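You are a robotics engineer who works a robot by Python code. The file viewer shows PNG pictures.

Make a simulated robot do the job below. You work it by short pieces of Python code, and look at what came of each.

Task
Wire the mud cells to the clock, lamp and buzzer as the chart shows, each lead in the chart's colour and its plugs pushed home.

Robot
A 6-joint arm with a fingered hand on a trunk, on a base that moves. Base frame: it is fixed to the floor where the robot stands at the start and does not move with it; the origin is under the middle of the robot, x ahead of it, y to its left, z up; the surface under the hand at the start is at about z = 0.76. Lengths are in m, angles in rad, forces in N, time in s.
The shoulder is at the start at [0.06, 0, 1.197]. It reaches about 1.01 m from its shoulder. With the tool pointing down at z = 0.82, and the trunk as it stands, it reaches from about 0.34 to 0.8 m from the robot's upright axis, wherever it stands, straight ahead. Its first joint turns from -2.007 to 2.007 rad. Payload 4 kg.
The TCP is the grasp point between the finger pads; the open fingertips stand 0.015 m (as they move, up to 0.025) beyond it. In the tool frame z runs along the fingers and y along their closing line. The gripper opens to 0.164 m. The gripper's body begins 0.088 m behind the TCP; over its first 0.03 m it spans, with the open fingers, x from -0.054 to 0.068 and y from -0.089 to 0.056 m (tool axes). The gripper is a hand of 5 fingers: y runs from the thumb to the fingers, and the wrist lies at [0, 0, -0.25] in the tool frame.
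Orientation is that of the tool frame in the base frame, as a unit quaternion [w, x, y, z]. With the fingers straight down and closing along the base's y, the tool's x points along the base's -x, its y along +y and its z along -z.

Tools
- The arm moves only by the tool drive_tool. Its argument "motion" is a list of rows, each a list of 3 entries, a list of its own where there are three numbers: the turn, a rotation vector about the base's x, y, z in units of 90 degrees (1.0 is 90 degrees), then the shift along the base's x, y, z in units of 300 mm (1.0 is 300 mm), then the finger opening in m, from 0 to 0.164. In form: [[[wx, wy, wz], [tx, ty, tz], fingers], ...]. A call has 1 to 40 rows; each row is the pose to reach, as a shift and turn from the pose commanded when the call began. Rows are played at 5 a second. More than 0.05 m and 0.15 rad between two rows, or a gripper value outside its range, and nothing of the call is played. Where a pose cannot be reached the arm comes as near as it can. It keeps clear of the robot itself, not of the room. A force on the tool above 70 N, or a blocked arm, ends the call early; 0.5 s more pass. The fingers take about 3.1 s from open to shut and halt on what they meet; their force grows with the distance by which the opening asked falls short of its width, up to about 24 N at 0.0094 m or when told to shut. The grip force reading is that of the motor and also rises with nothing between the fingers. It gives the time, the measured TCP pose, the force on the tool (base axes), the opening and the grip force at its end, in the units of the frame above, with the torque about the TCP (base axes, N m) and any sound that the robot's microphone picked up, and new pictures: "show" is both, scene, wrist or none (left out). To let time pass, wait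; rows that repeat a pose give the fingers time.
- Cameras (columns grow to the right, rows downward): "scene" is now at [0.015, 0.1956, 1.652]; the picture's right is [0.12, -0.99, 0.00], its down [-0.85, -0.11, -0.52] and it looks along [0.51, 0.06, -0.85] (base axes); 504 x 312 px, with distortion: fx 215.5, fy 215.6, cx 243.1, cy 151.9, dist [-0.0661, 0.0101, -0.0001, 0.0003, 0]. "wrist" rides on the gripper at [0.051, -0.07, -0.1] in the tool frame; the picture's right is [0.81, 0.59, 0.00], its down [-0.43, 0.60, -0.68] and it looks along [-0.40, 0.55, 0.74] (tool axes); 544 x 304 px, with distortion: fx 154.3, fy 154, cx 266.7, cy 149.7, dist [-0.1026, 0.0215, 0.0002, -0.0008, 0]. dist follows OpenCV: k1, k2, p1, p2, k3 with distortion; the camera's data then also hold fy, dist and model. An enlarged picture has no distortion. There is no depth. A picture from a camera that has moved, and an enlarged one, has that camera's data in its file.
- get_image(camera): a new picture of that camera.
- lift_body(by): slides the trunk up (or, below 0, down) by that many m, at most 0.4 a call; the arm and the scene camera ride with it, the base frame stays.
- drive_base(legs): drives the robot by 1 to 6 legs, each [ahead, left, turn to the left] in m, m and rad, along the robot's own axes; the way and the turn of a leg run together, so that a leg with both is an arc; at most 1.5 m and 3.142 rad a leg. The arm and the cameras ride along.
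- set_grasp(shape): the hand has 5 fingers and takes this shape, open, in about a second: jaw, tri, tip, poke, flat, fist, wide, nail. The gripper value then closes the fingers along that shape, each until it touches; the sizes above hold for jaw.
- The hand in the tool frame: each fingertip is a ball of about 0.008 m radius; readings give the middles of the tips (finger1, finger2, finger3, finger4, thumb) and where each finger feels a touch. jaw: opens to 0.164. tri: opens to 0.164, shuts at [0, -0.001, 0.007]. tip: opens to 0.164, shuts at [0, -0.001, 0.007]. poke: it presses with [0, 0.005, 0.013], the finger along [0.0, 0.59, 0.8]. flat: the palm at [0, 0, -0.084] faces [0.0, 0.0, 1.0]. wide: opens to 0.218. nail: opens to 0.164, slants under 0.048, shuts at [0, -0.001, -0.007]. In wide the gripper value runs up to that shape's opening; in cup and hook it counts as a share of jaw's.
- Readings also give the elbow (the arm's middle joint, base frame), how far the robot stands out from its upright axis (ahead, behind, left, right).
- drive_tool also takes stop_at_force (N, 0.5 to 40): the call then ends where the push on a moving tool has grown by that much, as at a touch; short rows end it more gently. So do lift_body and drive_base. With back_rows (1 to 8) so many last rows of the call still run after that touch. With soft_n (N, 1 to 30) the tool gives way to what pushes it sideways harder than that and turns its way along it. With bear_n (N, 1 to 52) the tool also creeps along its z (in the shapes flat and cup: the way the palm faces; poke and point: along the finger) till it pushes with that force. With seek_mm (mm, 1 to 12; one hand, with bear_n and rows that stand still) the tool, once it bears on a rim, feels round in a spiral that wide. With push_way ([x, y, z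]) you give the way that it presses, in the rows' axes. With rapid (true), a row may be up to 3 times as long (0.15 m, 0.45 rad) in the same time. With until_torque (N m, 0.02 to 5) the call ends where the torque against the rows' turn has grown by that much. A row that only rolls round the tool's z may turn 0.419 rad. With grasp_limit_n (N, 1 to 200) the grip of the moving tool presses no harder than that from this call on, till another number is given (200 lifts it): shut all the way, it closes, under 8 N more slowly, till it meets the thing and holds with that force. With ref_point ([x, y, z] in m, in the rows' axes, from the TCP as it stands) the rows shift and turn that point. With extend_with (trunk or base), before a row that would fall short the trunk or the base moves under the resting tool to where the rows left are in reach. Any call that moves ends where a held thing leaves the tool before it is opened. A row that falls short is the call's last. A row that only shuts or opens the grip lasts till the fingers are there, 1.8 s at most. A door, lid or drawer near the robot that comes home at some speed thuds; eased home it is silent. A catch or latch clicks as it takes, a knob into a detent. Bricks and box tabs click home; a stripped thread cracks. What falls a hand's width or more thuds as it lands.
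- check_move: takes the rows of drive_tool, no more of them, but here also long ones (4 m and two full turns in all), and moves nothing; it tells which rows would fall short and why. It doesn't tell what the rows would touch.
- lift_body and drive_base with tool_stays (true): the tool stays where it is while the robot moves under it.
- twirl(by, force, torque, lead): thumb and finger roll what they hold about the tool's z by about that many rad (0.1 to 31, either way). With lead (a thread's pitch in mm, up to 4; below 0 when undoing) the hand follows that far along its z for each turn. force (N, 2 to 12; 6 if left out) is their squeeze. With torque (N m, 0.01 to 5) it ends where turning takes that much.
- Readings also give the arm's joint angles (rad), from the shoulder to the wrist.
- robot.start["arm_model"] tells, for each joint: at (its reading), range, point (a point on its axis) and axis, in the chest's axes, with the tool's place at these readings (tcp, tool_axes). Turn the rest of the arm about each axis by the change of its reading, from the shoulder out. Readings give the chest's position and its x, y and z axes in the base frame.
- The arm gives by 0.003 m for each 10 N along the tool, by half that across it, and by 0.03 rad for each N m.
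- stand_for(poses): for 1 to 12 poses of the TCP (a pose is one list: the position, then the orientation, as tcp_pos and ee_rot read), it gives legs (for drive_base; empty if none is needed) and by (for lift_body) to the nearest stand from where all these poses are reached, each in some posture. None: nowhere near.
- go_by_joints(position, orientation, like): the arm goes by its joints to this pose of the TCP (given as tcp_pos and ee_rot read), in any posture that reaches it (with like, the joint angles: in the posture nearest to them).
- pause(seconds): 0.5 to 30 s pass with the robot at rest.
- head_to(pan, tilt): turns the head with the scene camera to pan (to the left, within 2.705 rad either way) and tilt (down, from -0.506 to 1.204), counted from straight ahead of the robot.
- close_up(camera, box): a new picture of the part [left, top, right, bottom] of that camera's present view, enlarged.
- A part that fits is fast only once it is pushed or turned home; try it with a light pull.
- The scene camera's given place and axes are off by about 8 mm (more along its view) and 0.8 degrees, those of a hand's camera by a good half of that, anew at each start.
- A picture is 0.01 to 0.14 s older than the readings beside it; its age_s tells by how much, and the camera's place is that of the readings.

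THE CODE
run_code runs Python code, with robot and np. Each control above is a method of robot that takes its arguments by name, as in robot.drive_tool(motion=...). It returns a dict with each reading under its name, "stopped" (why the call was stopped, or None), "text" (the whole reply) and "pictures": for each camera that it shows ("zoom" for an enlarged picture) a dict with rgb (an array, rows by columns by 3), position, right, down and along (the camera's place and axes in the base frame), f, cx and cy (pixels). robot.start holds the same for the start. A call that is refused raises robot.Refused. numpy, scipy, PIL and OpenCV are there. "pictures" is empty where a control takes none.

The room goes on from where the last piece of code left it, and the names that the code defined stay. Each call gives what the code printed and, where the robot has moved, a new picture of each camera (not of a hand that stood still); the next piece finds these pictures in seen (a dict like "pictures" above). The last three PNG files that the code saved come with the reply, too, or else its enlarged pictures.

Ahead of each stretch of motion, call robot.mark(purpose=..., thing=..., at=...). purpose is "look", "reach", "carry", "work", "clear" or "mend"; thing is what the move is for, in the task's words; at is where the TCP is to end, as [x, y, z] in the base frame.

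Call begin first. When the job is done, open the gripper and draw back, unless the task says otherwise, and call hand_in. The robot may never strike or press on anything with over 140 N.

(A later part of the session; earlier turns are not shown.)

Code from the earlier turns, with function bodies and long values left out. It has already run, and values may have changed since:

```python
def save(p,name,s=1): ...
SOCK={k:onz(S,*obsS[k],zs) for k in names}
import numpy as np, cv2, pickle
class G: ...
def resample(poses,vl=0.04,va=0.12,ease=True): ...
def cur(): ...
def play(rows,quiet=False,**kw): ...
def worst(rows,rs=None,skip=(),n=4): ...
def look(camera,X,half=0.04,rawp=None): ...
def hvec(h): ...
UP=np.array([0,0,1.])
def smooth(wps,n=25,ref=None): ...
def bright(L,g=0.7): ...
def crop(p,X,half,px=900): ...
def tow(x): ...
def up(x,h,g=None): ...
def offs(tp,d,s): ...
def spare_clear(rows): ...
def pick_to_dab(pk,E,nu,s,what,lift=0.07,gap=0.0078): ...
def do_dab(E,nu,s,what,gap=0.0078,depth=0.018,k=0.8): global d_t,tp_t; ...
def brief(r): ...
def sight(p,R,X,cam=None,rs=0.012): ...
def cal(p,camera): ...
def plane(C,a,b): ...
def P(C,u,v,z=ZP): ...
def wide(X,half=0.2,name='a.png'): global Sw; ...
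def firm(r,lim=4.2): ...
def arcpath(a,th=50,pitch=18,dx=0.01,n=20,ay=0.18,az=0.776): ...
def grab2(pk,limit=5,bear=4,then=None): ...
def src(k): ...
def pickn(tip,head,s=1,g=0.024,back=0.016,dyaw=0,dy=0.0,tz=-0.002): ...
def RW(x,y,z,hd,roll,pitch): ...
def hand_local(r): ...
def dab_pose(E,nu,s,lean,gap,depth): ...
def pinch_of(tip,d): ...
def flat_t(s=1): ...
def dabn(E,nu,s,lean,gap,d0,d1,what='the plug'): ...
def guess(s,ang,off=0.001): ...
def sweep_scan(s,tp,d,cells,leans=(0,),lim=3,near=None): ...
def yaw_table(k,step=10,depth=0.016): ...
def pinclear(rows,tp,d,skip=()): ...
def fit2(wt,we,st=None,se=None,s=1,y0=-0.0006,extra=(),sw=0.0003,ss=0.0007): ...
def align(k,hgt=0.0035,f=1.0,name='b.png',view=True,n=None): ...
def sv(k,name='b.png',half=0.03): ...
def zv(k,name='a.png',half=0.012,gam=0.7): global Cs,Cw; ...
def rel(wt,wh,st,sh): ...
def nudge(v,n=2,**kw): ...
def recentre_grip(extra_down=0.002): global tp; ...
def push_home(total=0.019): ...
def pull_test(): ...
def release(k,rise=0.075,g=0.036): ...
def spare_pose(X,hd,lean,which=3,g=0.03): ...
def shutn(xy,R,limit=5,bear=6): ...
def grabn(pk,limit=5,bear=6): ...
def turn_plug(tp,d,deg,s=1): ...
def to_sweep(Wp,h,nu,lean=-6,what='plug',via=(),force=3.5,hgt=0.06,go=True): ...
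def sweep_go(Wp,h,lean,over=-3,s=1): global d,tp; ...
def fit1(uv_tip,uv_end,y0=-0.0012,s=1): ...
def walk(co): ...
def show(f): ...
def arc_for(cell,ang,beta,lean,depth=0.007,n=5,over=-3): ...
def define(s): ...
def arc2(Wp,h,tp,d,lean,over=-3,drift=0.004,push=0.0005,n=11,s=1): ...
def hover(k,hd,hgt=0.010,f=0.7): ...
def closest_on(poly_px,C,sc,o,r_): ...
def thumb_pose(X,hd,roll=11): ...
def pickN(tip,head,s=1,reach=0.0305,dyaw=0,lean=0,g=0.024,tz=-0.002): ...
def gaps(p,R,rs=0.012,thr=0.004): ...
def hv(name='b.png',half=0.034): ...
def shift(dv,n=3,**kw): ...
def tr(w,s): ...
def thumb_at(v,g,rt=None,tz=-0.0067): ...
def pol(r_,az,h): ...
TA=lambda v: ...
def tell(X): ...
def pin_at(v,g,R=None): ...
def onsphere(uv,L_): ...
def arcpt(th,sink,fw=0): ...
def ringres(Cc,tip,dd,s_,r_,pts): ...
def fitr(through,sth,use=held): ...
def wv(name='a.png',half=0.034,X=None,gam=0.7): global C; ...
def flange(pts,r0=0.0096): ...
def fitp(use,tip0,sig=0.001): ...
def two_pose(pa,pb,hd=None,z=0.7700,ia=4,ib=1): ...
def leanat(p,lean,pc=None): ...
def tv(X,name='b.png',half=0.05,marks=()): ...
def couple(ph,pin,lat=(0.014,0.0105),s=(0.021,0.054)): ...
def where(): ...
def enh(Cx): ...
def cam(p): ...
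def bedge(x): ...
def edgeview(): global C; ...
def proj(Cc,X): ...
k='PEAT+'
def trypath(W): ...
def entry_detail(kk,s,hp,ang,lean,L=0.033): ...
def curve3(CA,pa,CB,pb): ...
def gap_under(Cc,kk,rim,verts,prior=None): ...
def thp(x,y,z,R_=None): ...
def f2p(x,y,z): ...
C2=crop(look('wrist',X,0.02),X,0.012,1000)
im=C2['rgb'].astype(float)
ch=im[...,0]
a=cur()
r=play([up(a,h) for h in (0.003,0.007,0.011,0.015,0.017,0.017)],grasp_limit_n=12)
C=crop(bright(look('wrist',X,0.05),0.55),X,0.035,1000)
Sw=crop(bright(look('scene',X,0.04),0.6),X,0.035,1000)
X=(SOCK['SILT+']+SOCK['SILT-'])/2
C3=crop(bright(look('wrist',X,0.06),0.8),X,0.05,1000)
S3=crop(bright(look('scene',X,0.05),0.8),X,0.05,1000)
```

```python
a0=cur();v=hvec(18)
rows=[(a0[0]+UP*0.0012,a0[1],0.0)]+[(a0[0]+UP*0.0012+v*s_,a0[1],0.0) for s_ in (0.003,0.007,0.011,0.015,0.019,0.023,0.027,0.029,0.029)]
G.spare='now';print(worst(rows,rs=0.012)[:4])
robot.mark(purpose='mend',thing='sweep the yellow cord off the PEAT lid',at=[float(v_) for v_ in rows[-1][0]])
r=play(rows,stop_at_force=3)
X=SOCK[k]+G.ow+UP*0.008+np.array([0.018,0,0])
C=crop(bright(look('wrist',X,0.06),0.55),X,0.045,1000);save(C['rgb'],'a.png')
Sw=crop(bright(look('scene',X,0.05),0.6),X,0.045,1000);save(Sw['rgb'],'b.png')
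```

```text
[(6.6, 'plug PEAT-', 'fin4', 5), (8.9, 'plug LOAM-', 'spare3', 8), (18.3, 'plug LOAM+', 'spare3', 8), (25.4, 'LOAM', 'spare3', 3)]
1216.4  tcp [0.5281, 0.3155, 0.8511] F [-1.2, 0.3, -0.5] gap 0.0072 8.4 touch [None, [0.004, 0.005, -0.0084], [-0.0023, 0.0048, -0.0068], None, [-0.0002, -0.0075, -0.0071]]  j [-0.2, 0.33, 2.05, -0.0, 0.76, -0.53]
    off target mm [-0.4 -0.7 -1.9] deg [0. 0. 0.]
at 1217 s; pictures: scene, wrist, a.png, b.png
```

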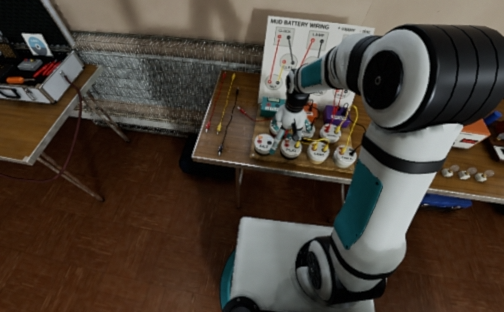

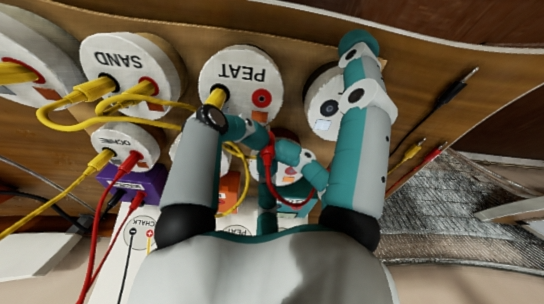

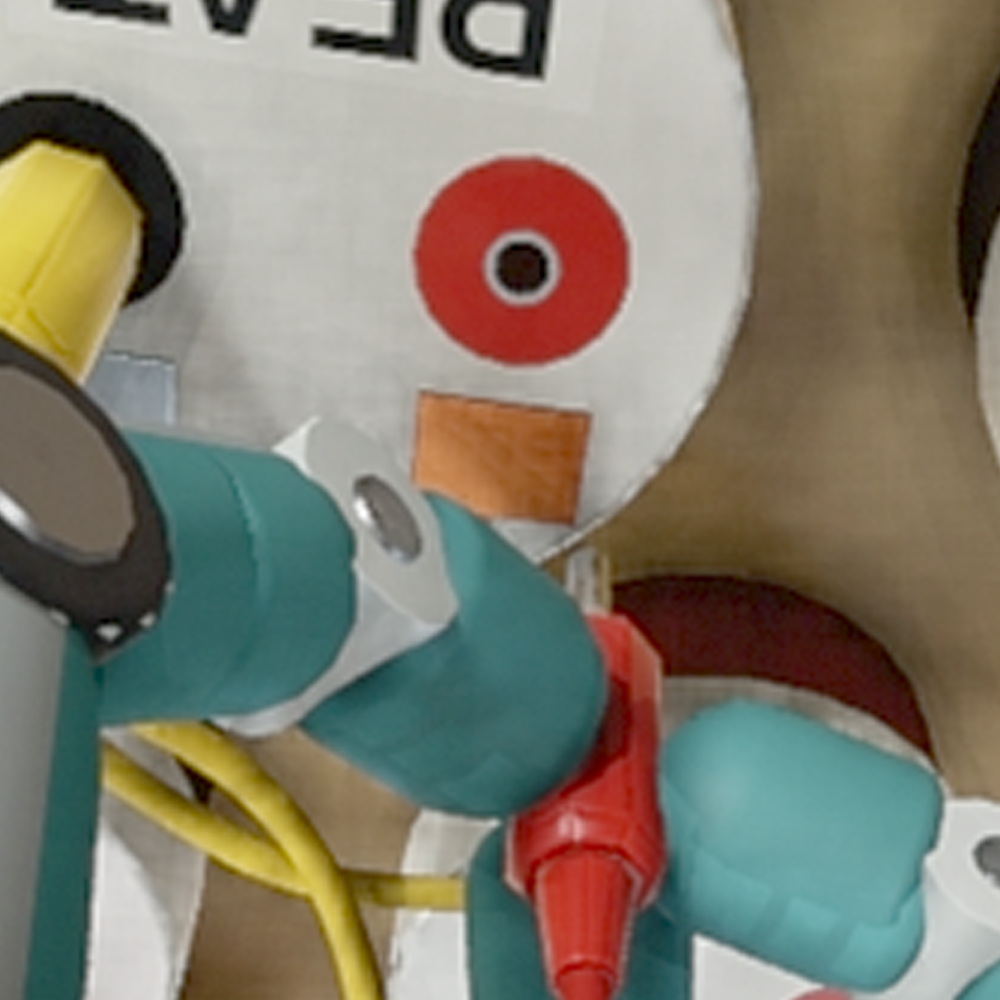

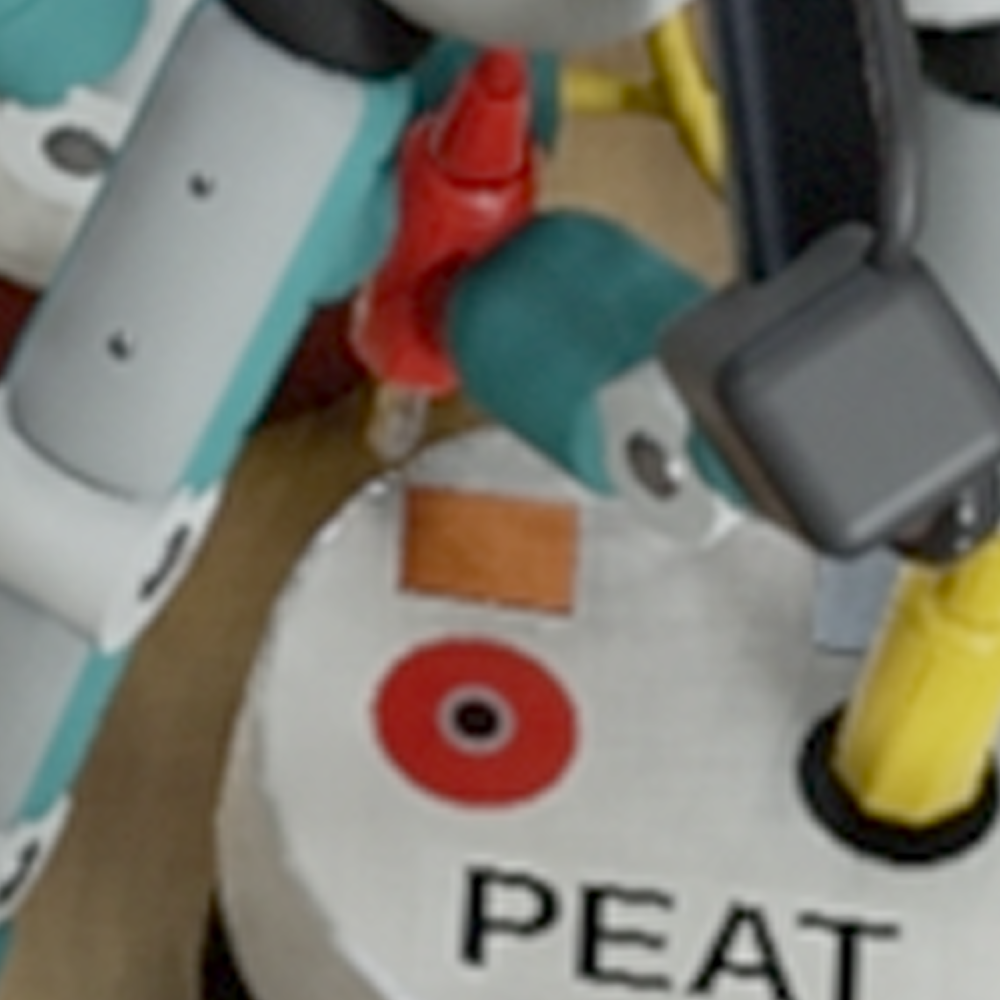

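```python
rows=[(a0[0]+UP*0.0014+v*s_,a0[1],0.0) for s_ in (0.026,0.020,0.013,0.007,0.002,0.0,0.0)]
robot.mark(purpose='carry',thing='red plug back over PEAT+',at=[float(v_) for v_ in rows[-1][0]])
r=play(rows,stop_at_force=3)
X=SOCK[k]+G.ow+UP*0.008+np.array([0.008,0,0])
C=crop(bright(look('wrist',X,0.05),0.55),X,0.035,1000);save(C['rgb'],'a.png')
Sw=crop(bright(look('scene',X,0.04),0.6),X,0.035,1000);save(Sw['rgb'],'b.png')
```

```text
1218.4  tcp [0.5012, 0.3074, 0.8504] F [-0.3, -0.4, 0.3] gap 0.0072 8.1 touch [None, [0.004, 0.0047, -0.0081], [-0.0021, 0.0054, -0.0079], None, [0.0001, -0.007, -0.007]]  j [-0.19, 0.26, 2.14, -0.0, 0.73, -0.54]
    off target mm [ 0.3  0.2 -2.8] deg [0. 0. 0.]
at 1218 s; pictures: scene, wrist, a.png, b.png
```

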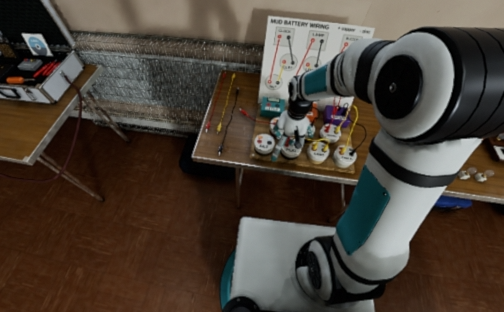

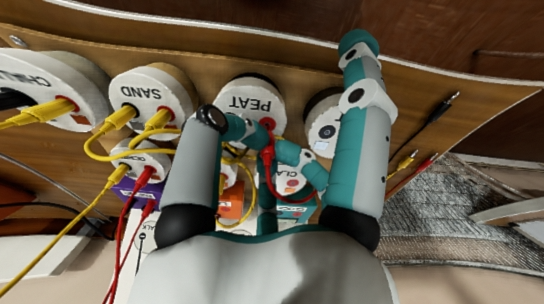

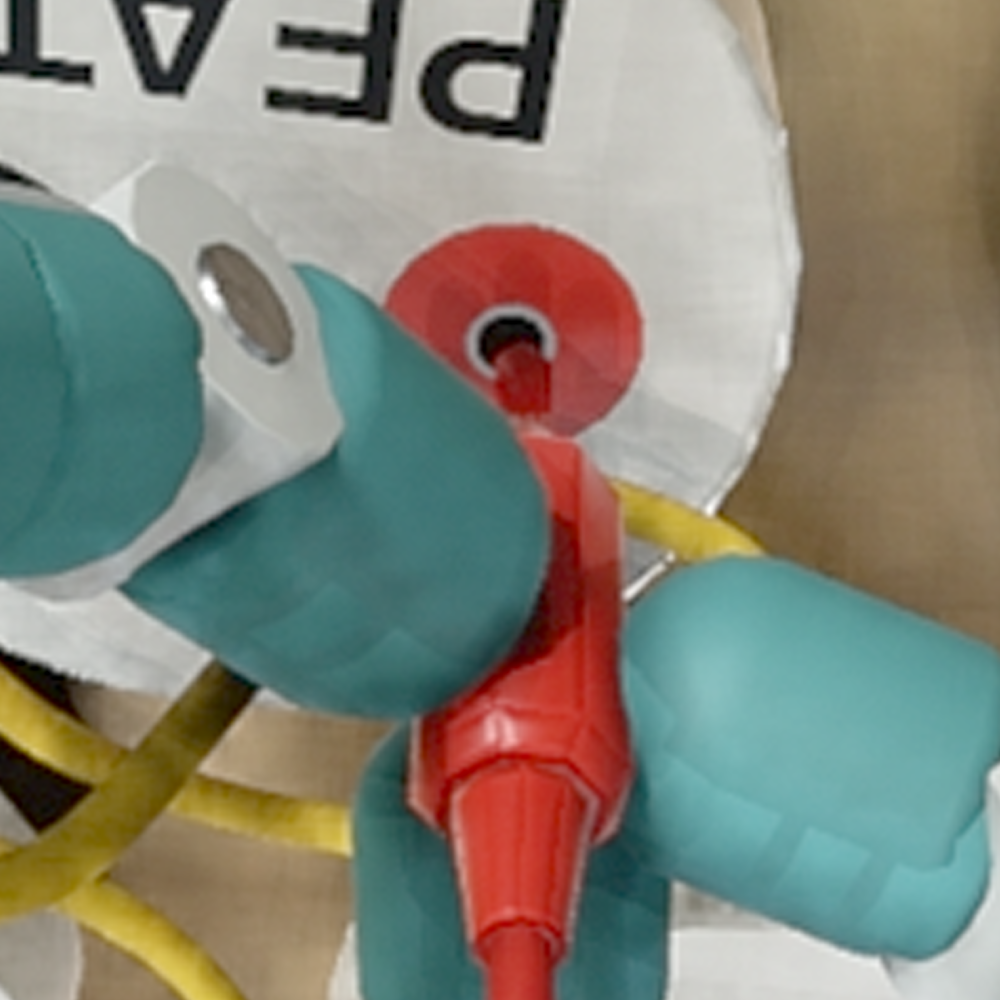

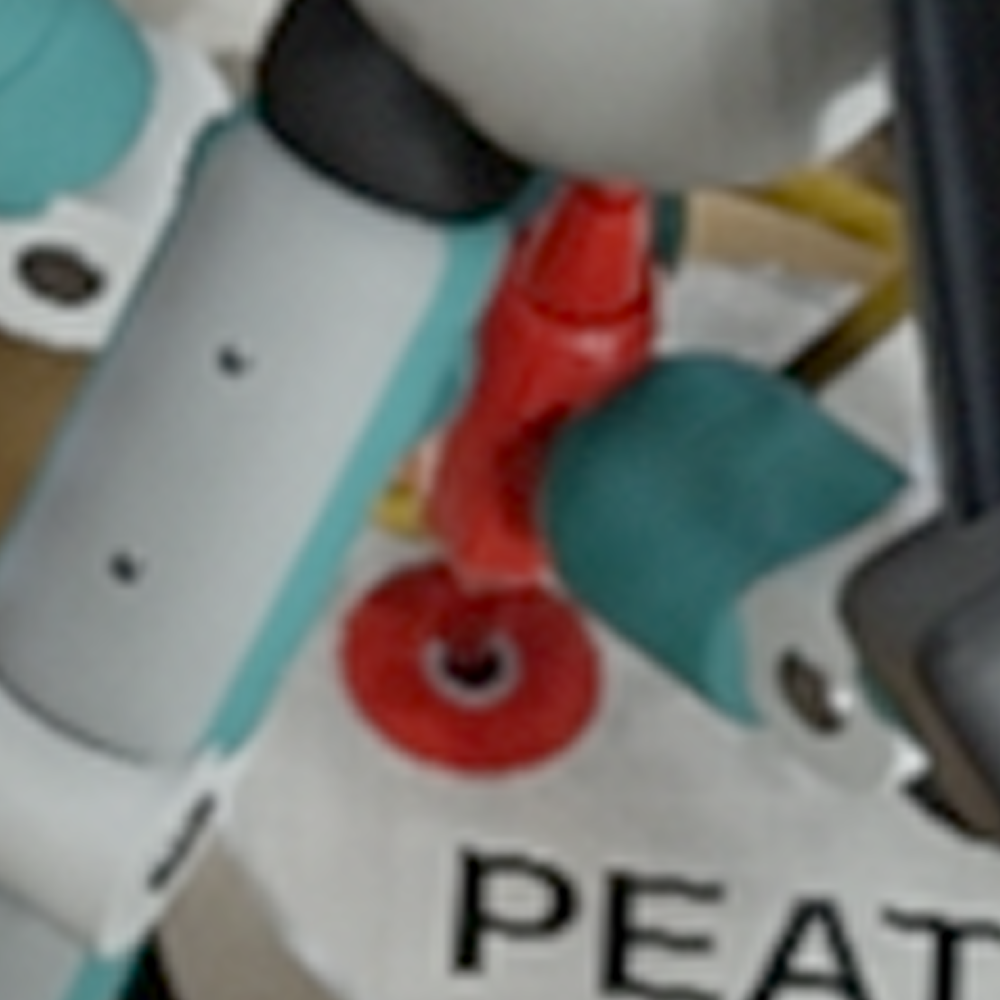

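```python
a=cur()
rows=[(a[0]+np.array(v_),a[1],0.0) for v_ in ((0,0,0.006),(0,0.001,0.018),(0.0,0.004,0.034),(0.0,0.008,0.05),(0.0,0.01,0.06),(0.0,0.01,0.06))]
robot.mark(purpose='mend',thing='lift the red plug clear of the yellow loop',at=[float(v_) for v_ in rows[-1][0]])
r=play(rows)
X=SOCK[k]+np.array([0.015,-0.025,0.025])
C=crop(bright(look('wrist',X,0.09),0.7),X,0.075,1000);save(C['rgb'],'a.png')
Sw=crop(bright(look('scene',X,0.08),0.7),X,0.075,1000);save(Sw['rgb'],'b.png')
```

```text
1219.8  tcp [0.5001, 0.3167, 0.9106] F [0.3, 0.4, 0.4] gap 0.0072 8.2 touch [None, [0.0035, 0.005, -0.0079], [-0.0023, 0.0045, -0.0076], None, [-0.0003, -0.007, -0.0072]]  j [-0.21, 0.16, 2.1, -0.0, 0.88, -0.52]
    off target mm [-0.8 -0.5 -2.6] deg [0. 0. 0.]
at 1220 s; pictures: scene, wrist, a.png, b.png
```

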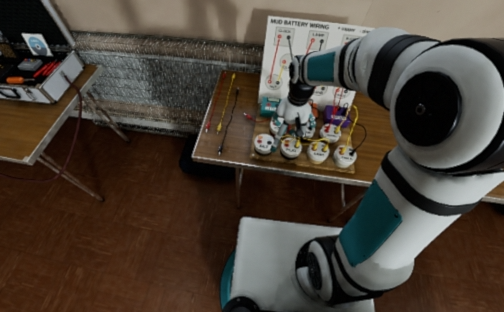

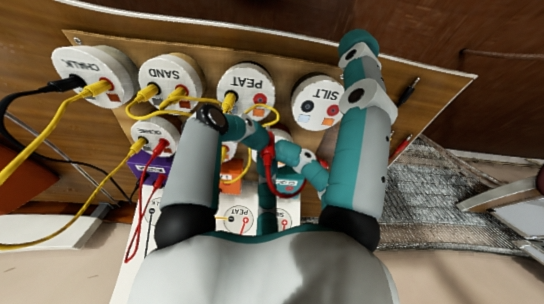

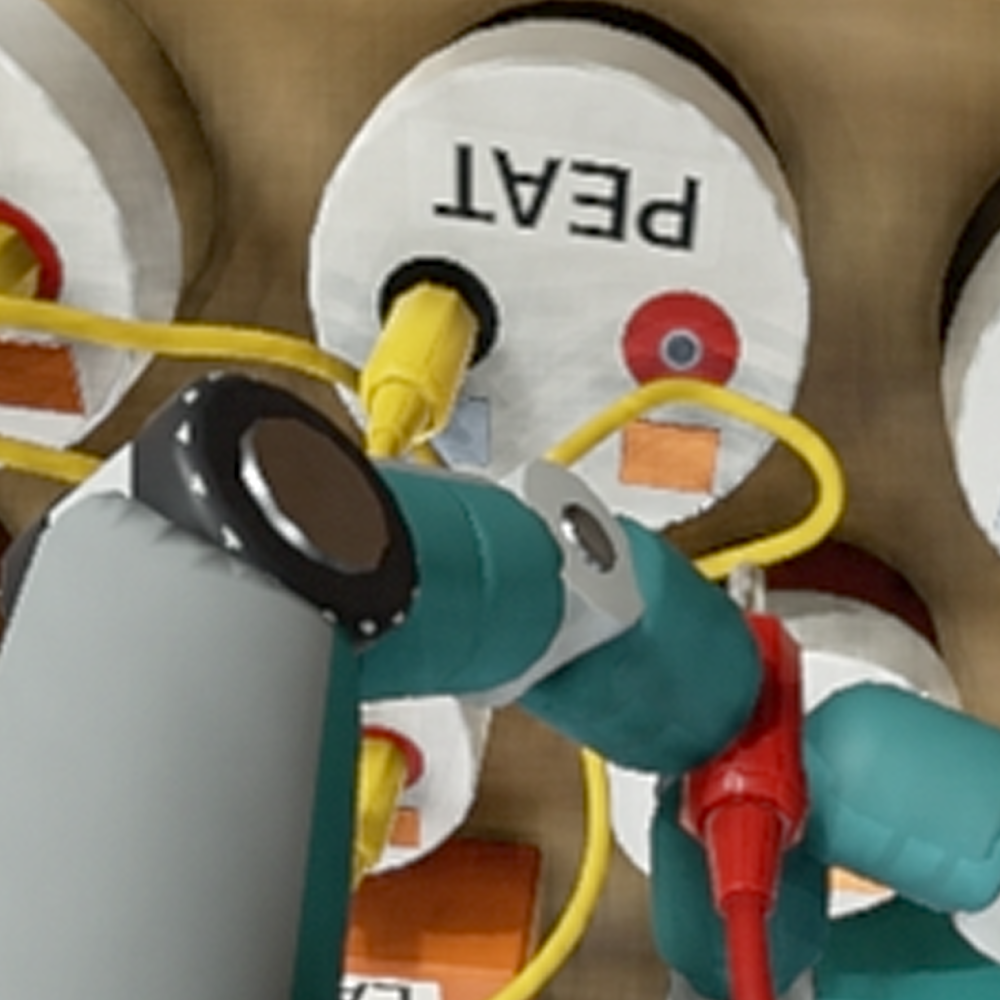

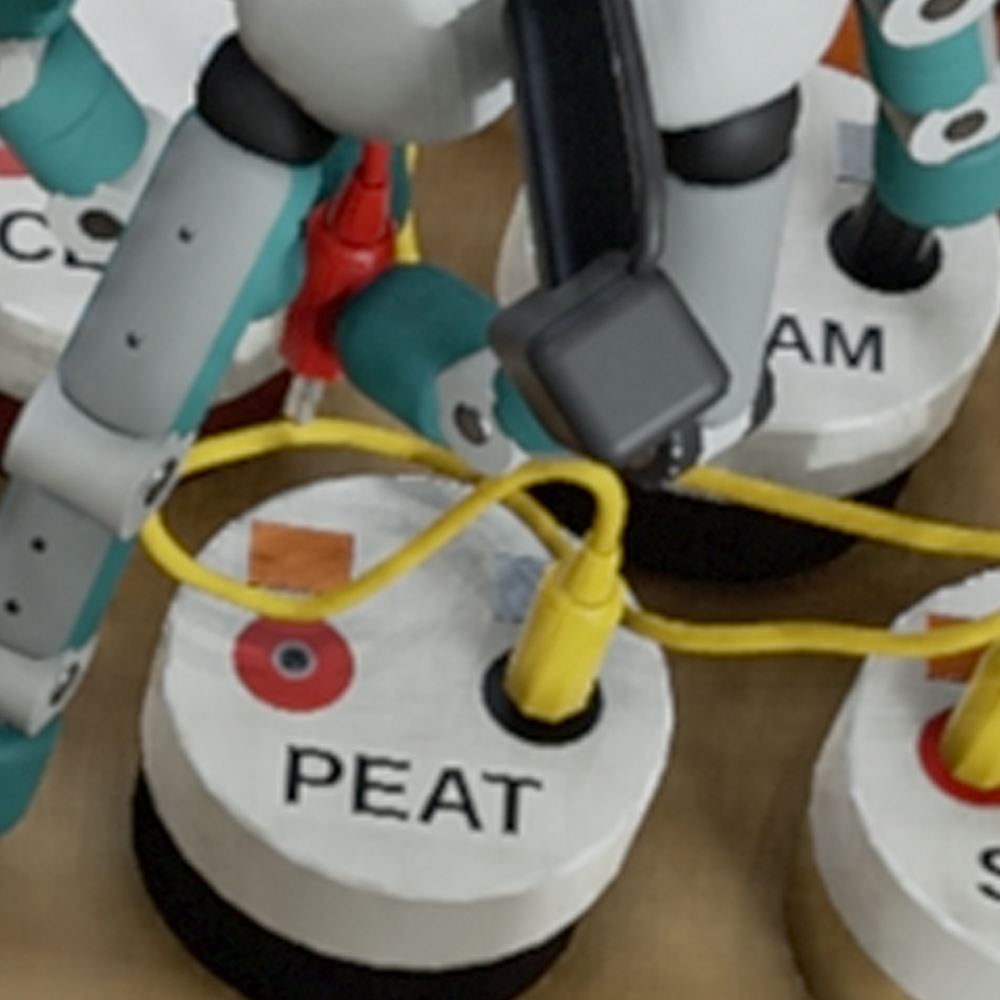

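```python
Hw_=P(C,681,348,0.821);Hs_=P(Sw,294,660,0.821);print((Hw_-SOCK[k])*1000,(Hs_-SOCK[k])*1000)
CA=dict(C);CA['position']=C['position']+SOCK[k]-Hw_
CB=dict(Sw);CB['position']=Sw['position']+SOCK[k]-Hs_
pa=[(555,462),(600,428),(640,400),(680,390),(720,398),(770,420),(810,445),(832,490),(820,525),(780,548),(710,568)]
pb=[(540,472),(500,487),(440,530),(380,572),(330,603),(290,607),(230,590),(180,568),(152,535),(160,490),(190,460),(260,438),(320,432),(400,445),(480,475)]
for x,e_ in curve3(CA,pa[:8],CB,pb[:10])+curve3(CA,pa[7:],CB,pb[8:]): print(((np.array(x)-SOCK[k])*1000).round(0),e_)
print(CA['position'],CB['position'])
for q in pb[:9]: print(q,[((P(CB,*q,0.821+z/1000)-SOCK[k])*1000)[:2].round(0).tolist() for z in (2,8,14,20,30,40)])
for q in pa[:9]: print(q,[((P(CA,*q,0.821+z/1000)-SOCK[k])*1000)[:2].round(0).tolist() for z in (2,8,14,20,30,40)])
```

```text
[-0.0665  0.2031 -0.0477] [-0.6241  1.0313 -0.0477]
[  2. -16.  37.] 0.0
[ -3. -10.  34.] 0.0
[-5. -5. 30.] 0.0
[-1.  0. 16.] 0.0
[ 2.  6. 13.] 0.1
[ 6. 14. 11.] 0.0
[ 8. 21. 13.] 0.0
[11. 24. 22.] 0.0
[11. 24. 22.] 0.0
[-24.  15.  89.] 0.0
[ 1. 14. 55.] 0.1
[35.  7.  9.] 0.0
[0.4101 0.3074 1.0155] [0.0301 0.4184 1.4989]
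(540, 472) [[39.0, -37.0], [34.0, -36.0], [30.0, -34.0], [25.0, -33.0], [18.0, -31.0], [10.0, -29.0]]
(500, 487) [[35.0, -31.0], [31.0, -30.0], [26.0, -28.0], [22.0, -27.0], [14.0, -25.0], [7.0, -23.0]]
(440, 530) [[26.0, -22.0], [21.0, -21.0], [17.0, -19.0], [13.0, -18.0], [5.0, -16.0], [-2.0, -14.0]]
(380, 572) [[17.0, -13.0], [12.0, -11.0], [8.0, -10.0], [4.0, -9.0], [-3.0, -7.0], [-11.0, -5.0]]
(330, 603) [[10.0, -5.0], [6.0, -4.0], [1.0, -3.0], [-3.0, -2.0], [-10.0, -0.0], [-17.0, 2.0]]
(290, 607) [[8.0, 1.0], [4.0, 2.0], [-0.0, 3.0], [-4.0, 4.0], [-11.0, 6.0], [-18.0, 7.0]]
(230, 590) [[10.0, 10.0], [6.0, 11.0], [2.0, 12.0], [-2.0, 13.0], [-9.0, 15.0], [-17.0, 16.0]]
(180, 568) [[13.0, 18.0], [9.0, 19.0], [5.0, 20.0], [1.0, 21.0], [-6.0, 22.0], [-14.0, 23.0]]
(152, 535) [[19.0, 23.0], [15.0, 23.0], [11.0, 24.0], [6.0, 25.0], [-1.0, 26.0], [-8.0, 28.0]]
(555, 462) [[21.0, -20.0], [18.0, -19.0], [14.0, -18.0], [11.0, -18.0], [5.0, -16.0], [-1.0, -15.0]]
(600, 428) [[14.0, -12.0], [11.0, -12.0], [8.0, -11.0], [4.0, -11.0], [-1.0, -10.0], [-6.0, -9.0]]
(640, 400) [[8.0, -6.0], [5.0, -6.0], [2.0, -5.0], [-1.0, -5.0], [-6.0, -5.0], [-11.0, -4.0]]
(680, 390) [[6.0, 0.0], [3.0, 0.0], [0.0, 0.0], [-3.0, 0.0], [-8.0, 1.0], [-13.0, 1.0]]
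(720, 398) [[7.0, 7.0], [4.0, 7.0], [1.0, 6.0], [-2.0, 6.0], [-7.0, 6.0], [-12.0, 6.0]]
(770, 420) [[10.0, 15.0], [7.0, 15.0], [4.0, 14.0], [1.0, 14.0], [-4.0, 13.0], [-10.0, 13.0]]
(810, 445) [[14.0, 22.0], [10.0, 22.0], [7.0, 21.0], [4.0, 20.0], [-1.0, 19.0], [-6.0, 18.0]]
(832, 490) [[22.0, 27.0], [18.0, 26.0], [15.0, 26.0], [11.0, 25.0], [6.0, 23.0], [-0.0, 22.0]]
(820, 525) [[29.0, 26.0], [25.0, 25.0], [21.0, 25.0], [18.0, 24.0], [12.0, 23.0], [5.0, 21.0]]
at 1220 s; pictures: none, as the robot has not moved
```

```python
a=cur();H0=np.array([a0[0][0],a0[0][1]-0.0005,0.8500]);R0=a0[1]
W=[a,(H0+np.array([-0.012,0.0,0.045]),R0,0.0),(H0+np.array([-0.021,-0.006,0.022]),R0,0.0),(H0+np.array([-0.021,-0.008,0.008]),R0,0.0),(H0+np.array([-0.019,-0.008,0.001]),R0,0.0)]
pp=resample(smooth(W),vl=0.01,va=0.1);G.spare='now';print(len(pp),worst(pp,rs=0.012)[:4])
robot.mark(purpose='carry',thing='red plug past the yellow cord to PEAT+',at=[float(v_) for v_ in H0])
r=play(pp[:-3]);r=play(pp[-3:]+[pp[-1]],stop_at_force=3)
X=SOCK[k]+np.array([0.0,-0.005,0.012])
C=crop(bright(look('wrist',X,0.06),0.6),X,0.045,1000);save(C['rgb'],'a.png')
Sw=crop(bright(look('scene',X,0.05),0.7),X,0.045,1000);save(Sw['rgb'],'b.png')
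```

```text
9 [(11.2, 'plug SAND+', 'spare3', 6), (16.8, 'plug PEAT-', 'tip2', 7), (23.4, 'SAND', 'spare3', 8), (29.2, 'PEAT', 'tip4', 8)]
1221.4  tcp [0.4785, 0.3013, 0.869] F [-0.3, 0.7, 0.5] gap 0.0072 8.5 touch [None, [0.0051, 0.0045, -0.0076], [-0.002, 0.0048, -0.0062], None, [0.0002, -0.0078, -0.0083]]  j [-0.18, 0.18, 2.2, -0.0, 0.76, -0.55]
    off target mm [-1.9  0.5 -2.6] deg [-0. -0.  0.]
1222.9  tcp [0.4811, 0.2982, 0.8486] F [-0.3, 0.7, 3.1] gap 0.0075 10.0 touch [None, [0.0041, 0.0049, -0.0071], [-0.0022, 0.0048, -0.0068], None, [-0.0004, -0.0072, -0.0074]]  j [-0.18, 0.22, 2.2, -0.0, 0.71, -0.55]
    off target mm [-0.8 -0.5 -2.4] deg [-0.  0. -0.]
at 1223 s; pictures: scene, wrist, a.png, b.png
```

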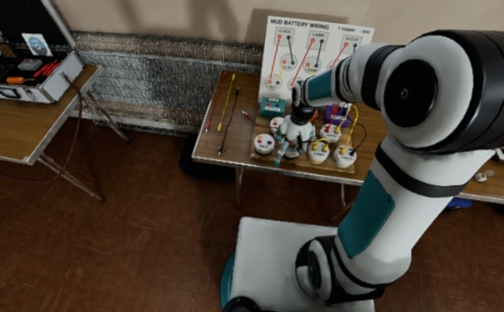

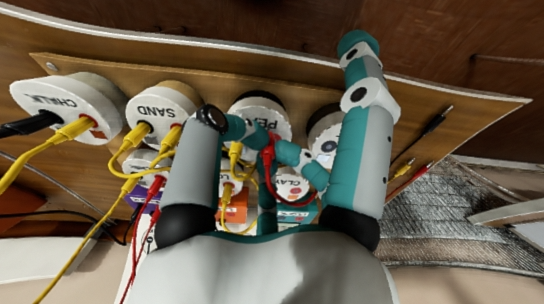

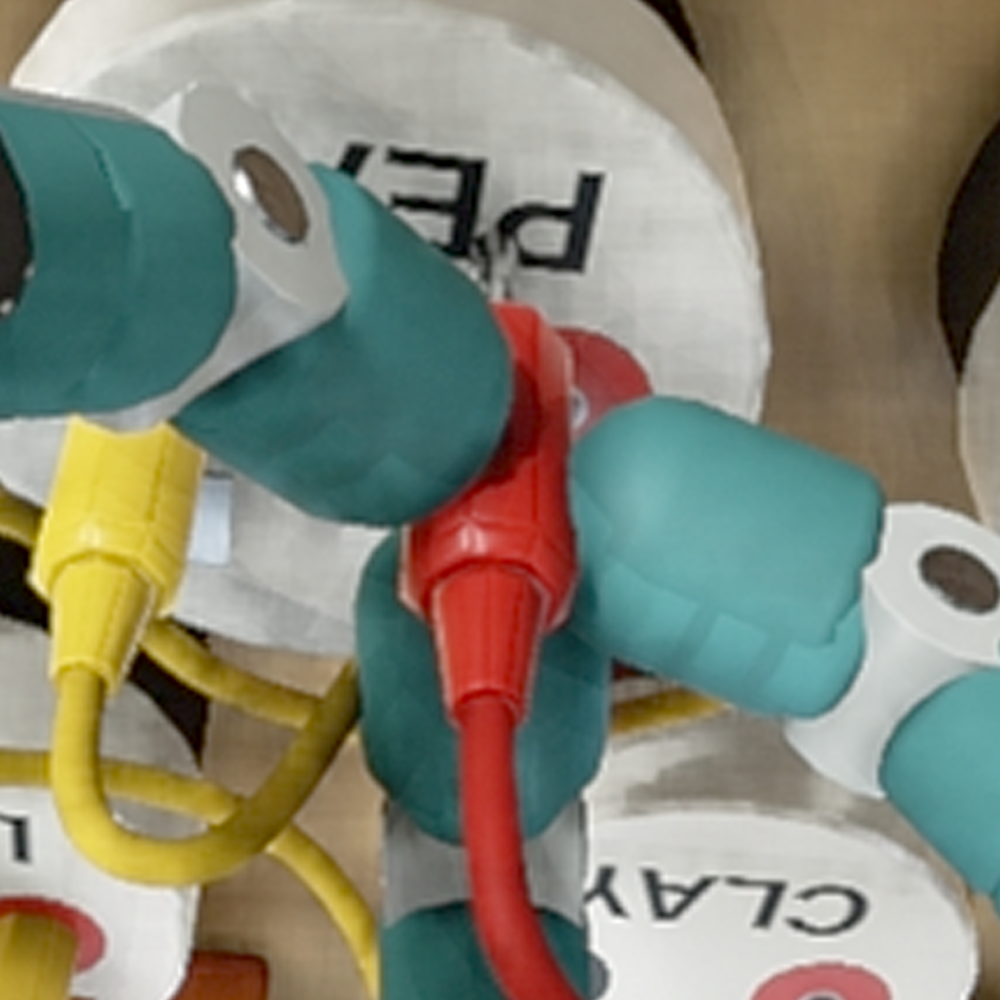

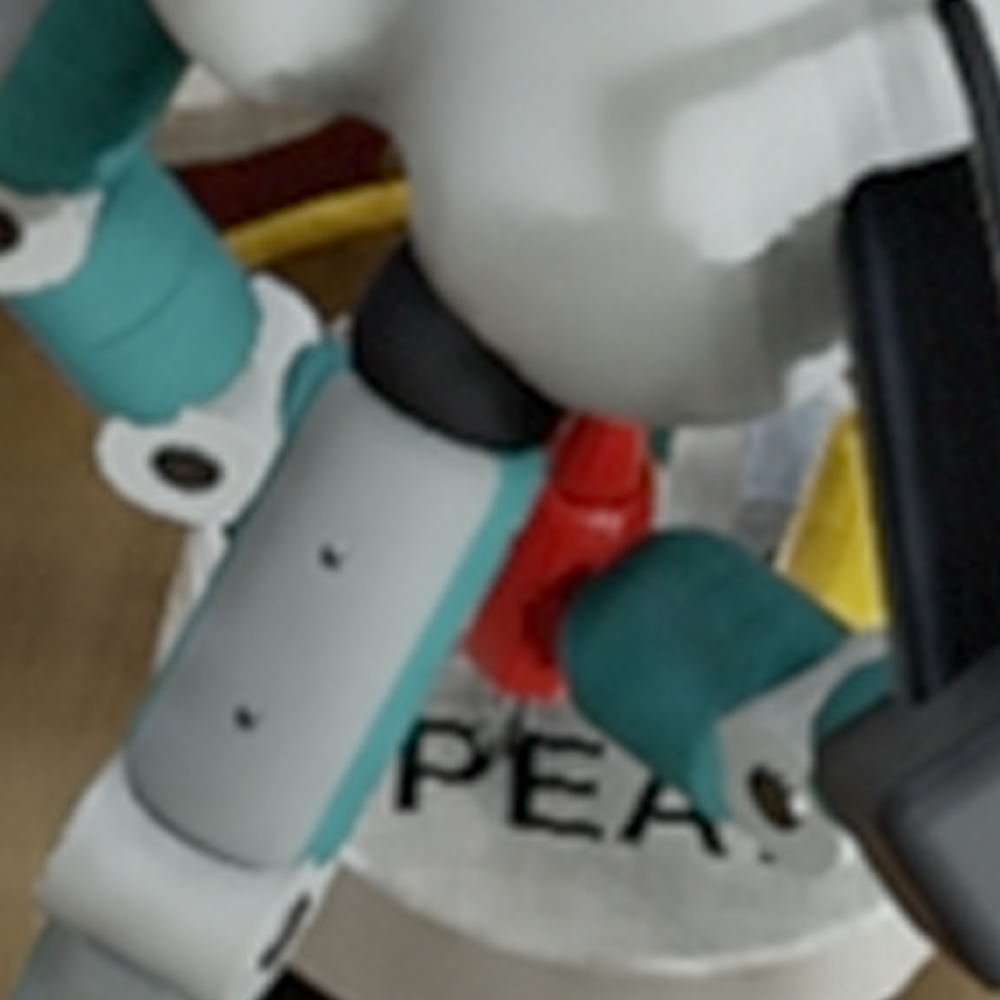

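```python
H0=np.array([a0[0][0]-0.0003,a0[0][1]-0.0007,0.8528])
rows=[(H0+np.array(v_),R0,0.0) for v_ in ((-0.019,-0.0078,0.0003),(-0.017,-0.0075,0.0006),(-0.012,-0.006,0.0004),(-0.007,-0.004,0.0002),(-0.003,-0.002,0),(0,0,0),(0,0,0))]
r=play(rows)
X=SOCK[k]+G.ow+UP*0.008+np.array([0.008,0,0])
C=crop(bright(look('wrist',X,0.06),0.55),X,0.04,1000);save(C['rgb'],'a.png')
Sw=crop(bright(look('scene',X,0.04),0.6),X,0.035,1000);save(Sw['rgb'],'b.png')
```

```text
1224.4  tcp [0.5011, 0.3053, 0.8499] F [0.1, 0.8, -0.4] gap 0.0074 8.8 touch [None, [0.0039, 0.005, -0.0083], [-0.0021, 0.0055, -0.0072], None, [-0.0005, -0.0067, -0.0071]]  j [-0.19, 0.26, 2.14, -0.0, 0.73, -0.54]
    off target mm [ 0.5 -1.2 -2.9] deg [0. 0. 0.]
at 1224 s; pictures: scene, wrist, a.png, b.png
```

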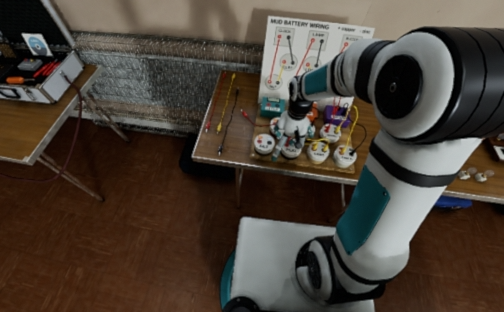

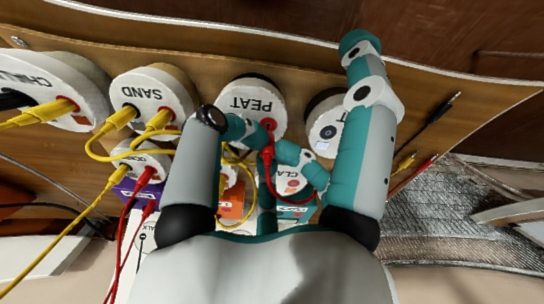

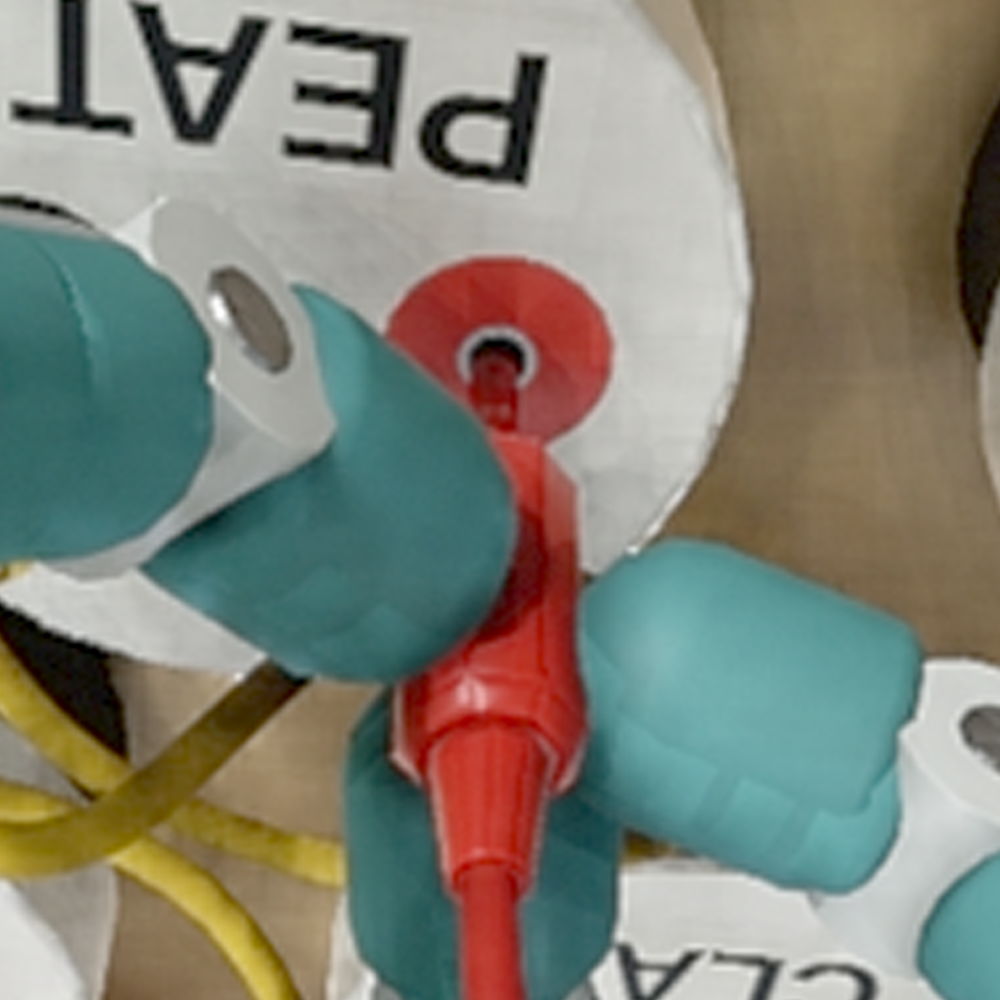

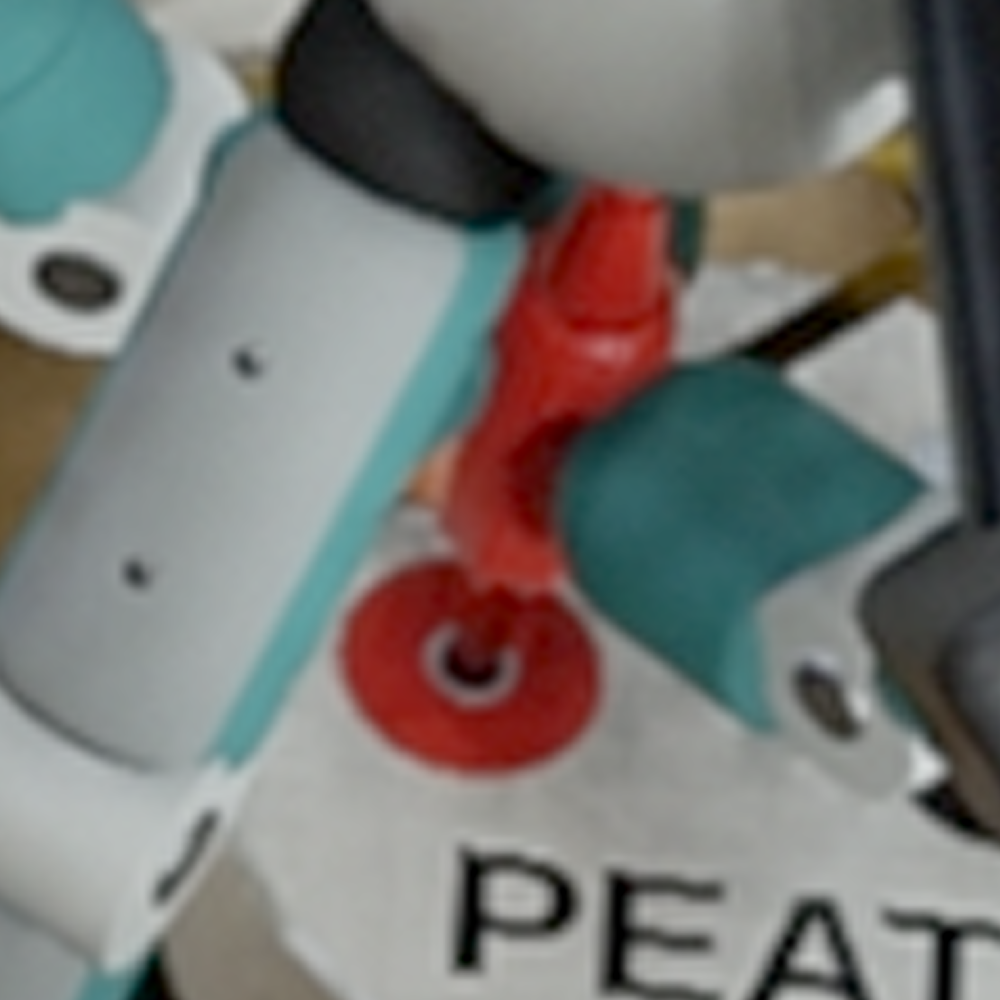

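```python
r=press(0.008,0,grip=15,stop=7,side=(0,0.0003,0))
print(r.get('heard'))
if not r['stopped']:
    r=press(0.0155,0,grip=20,stop=16);print(r.get('heard'))
X=SOCK[k]+G.ow+UP*0.004
C=crop(bright(look('wrist',X,0.04),0.45),X,0.028,1000);save(C['rgb'],'a.png')
Sw=crop(bright(look('scene',X,0.03),0.5),X,0.022,1000);save(Sw['rgb'],'b.png')
```

```text
1226.0  tcp [0.4997, 0.3068, 0.8441] F [0.4, 0.3, 3.2] gap 0.0075 14.9 touch [None, [0.0046, 0.0052, -0.0065], [-0.0019, 0.005, -0.0063], None, [0.0006, -0.0068, -0.0064]]  j [-0.19, 0.28, 2.14, -0.0, 0.71, -0.54]
    off target mm [-0.9  0.  -0.7] deg [0. 0. 0.]
   tips over the socket [17.  31.4 30.3 18.2 31. ] None
None
1228.2  tcp [0.4989, 0.3062, 0.832] F [-0.9, 1.0, 13.3] gap 0.0079 19.9 touch [None, [0.0041, 0.0049, -0.0039], [-0.0026, 0.0044, -0.0052], None, [-0.0006, -0.0066, -0.0048]] HEARD snap j [-0.19, 0.3, 2.15, -0.0, 0.68, -0.54]
    off target mm [-1.7 -0.6  2.7] deg [ 0.06 -0.15  0.  ]
   tips over the socket [ 4.5 19.3 18.9  6.1 18.8] None
snap
at 1228 s; pictures: scene, wrist, a.png, b.png
```

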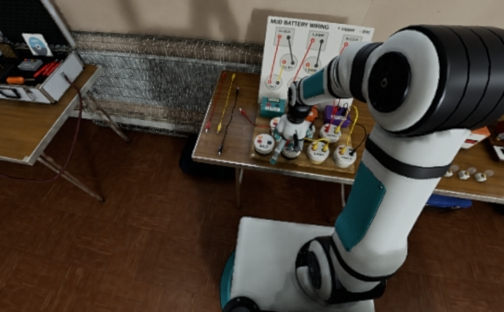

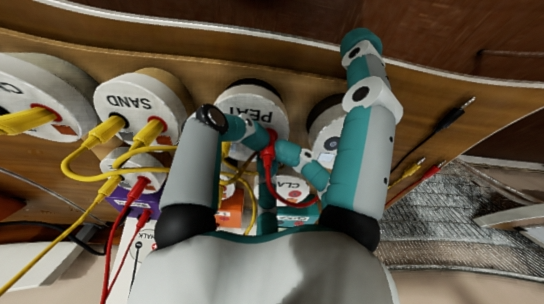

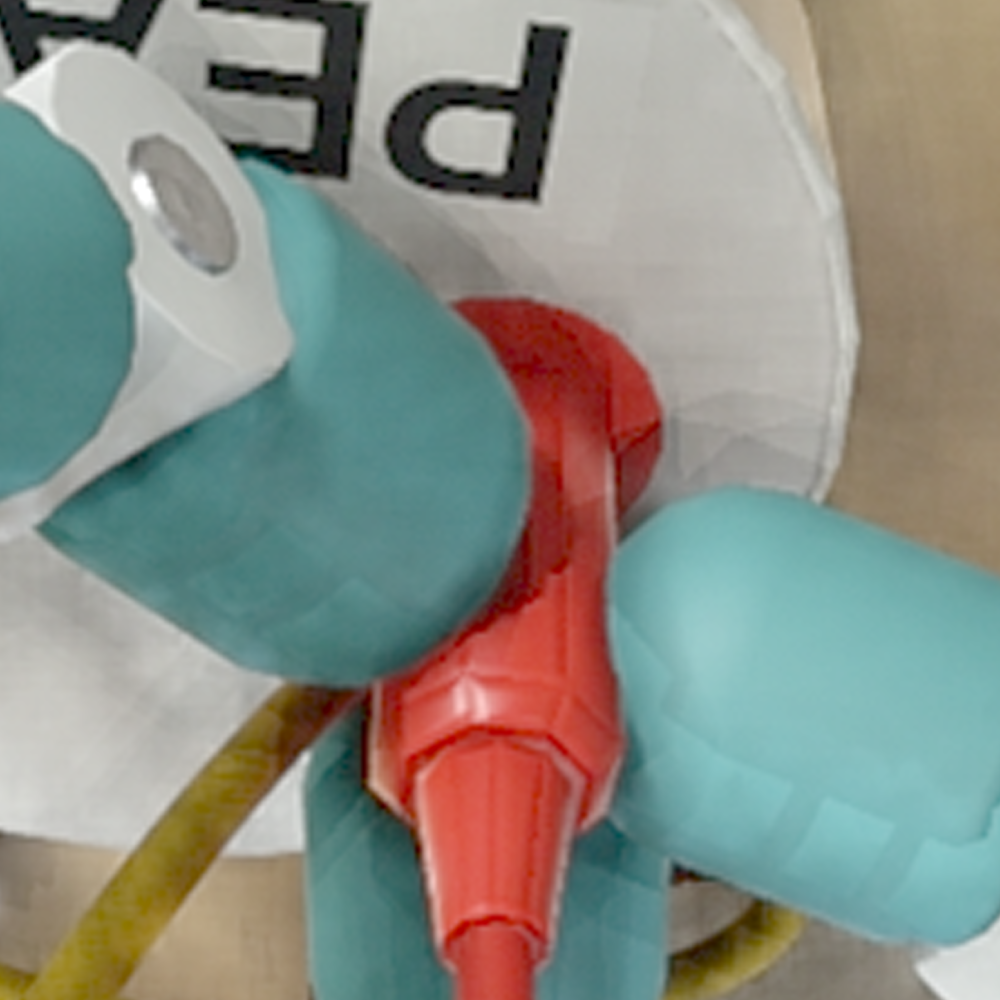

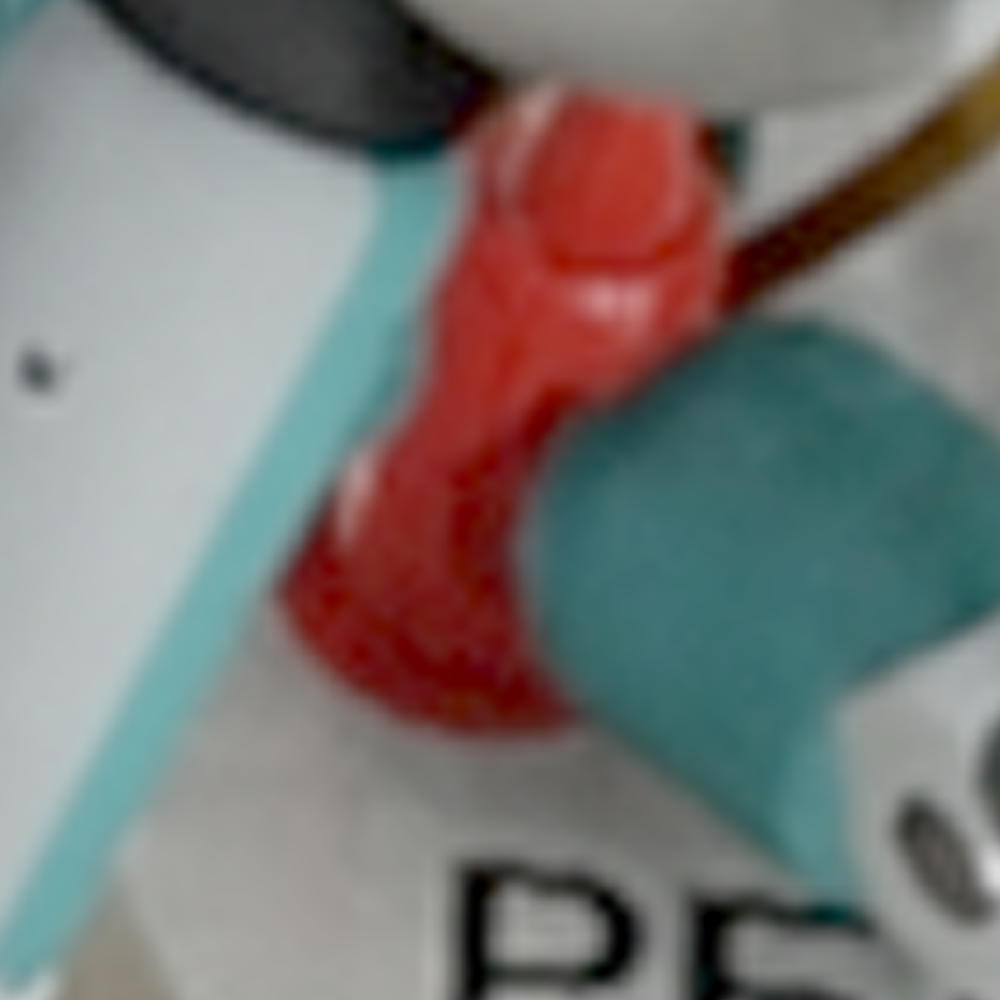

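```python
f=pull3(want=1.0)
r=reseat(0.0085)
print((G.tips[:,2]).round(4), (tow(G.tips)[:,2]-0.821).round(4))
X=SOCK[k]+G.ow+UP*0.003
C2=crop(look('wrist',X,0.02),X,0.012,1000)
im=C2['rgb'].astype(float);save(np.clip((im[...,[0,0,0]]-10)/(170-10)*255,0,255).astype(np.uint8),'a.png')
```

```text
pull (up, Fz, rose) [(5.3, 1.1, -0.9), (6.5, -1.8, -0.1)] None
   reseat [-2.46, 0.48, 16.42] None
[ 0.0063 -0.0085 -0.0083  0.0053 -0.0079] [0.005  0.0205 0.0204 0.0071 0.0198]
at 1231 s; pictures: scene, wrist, a.png
```

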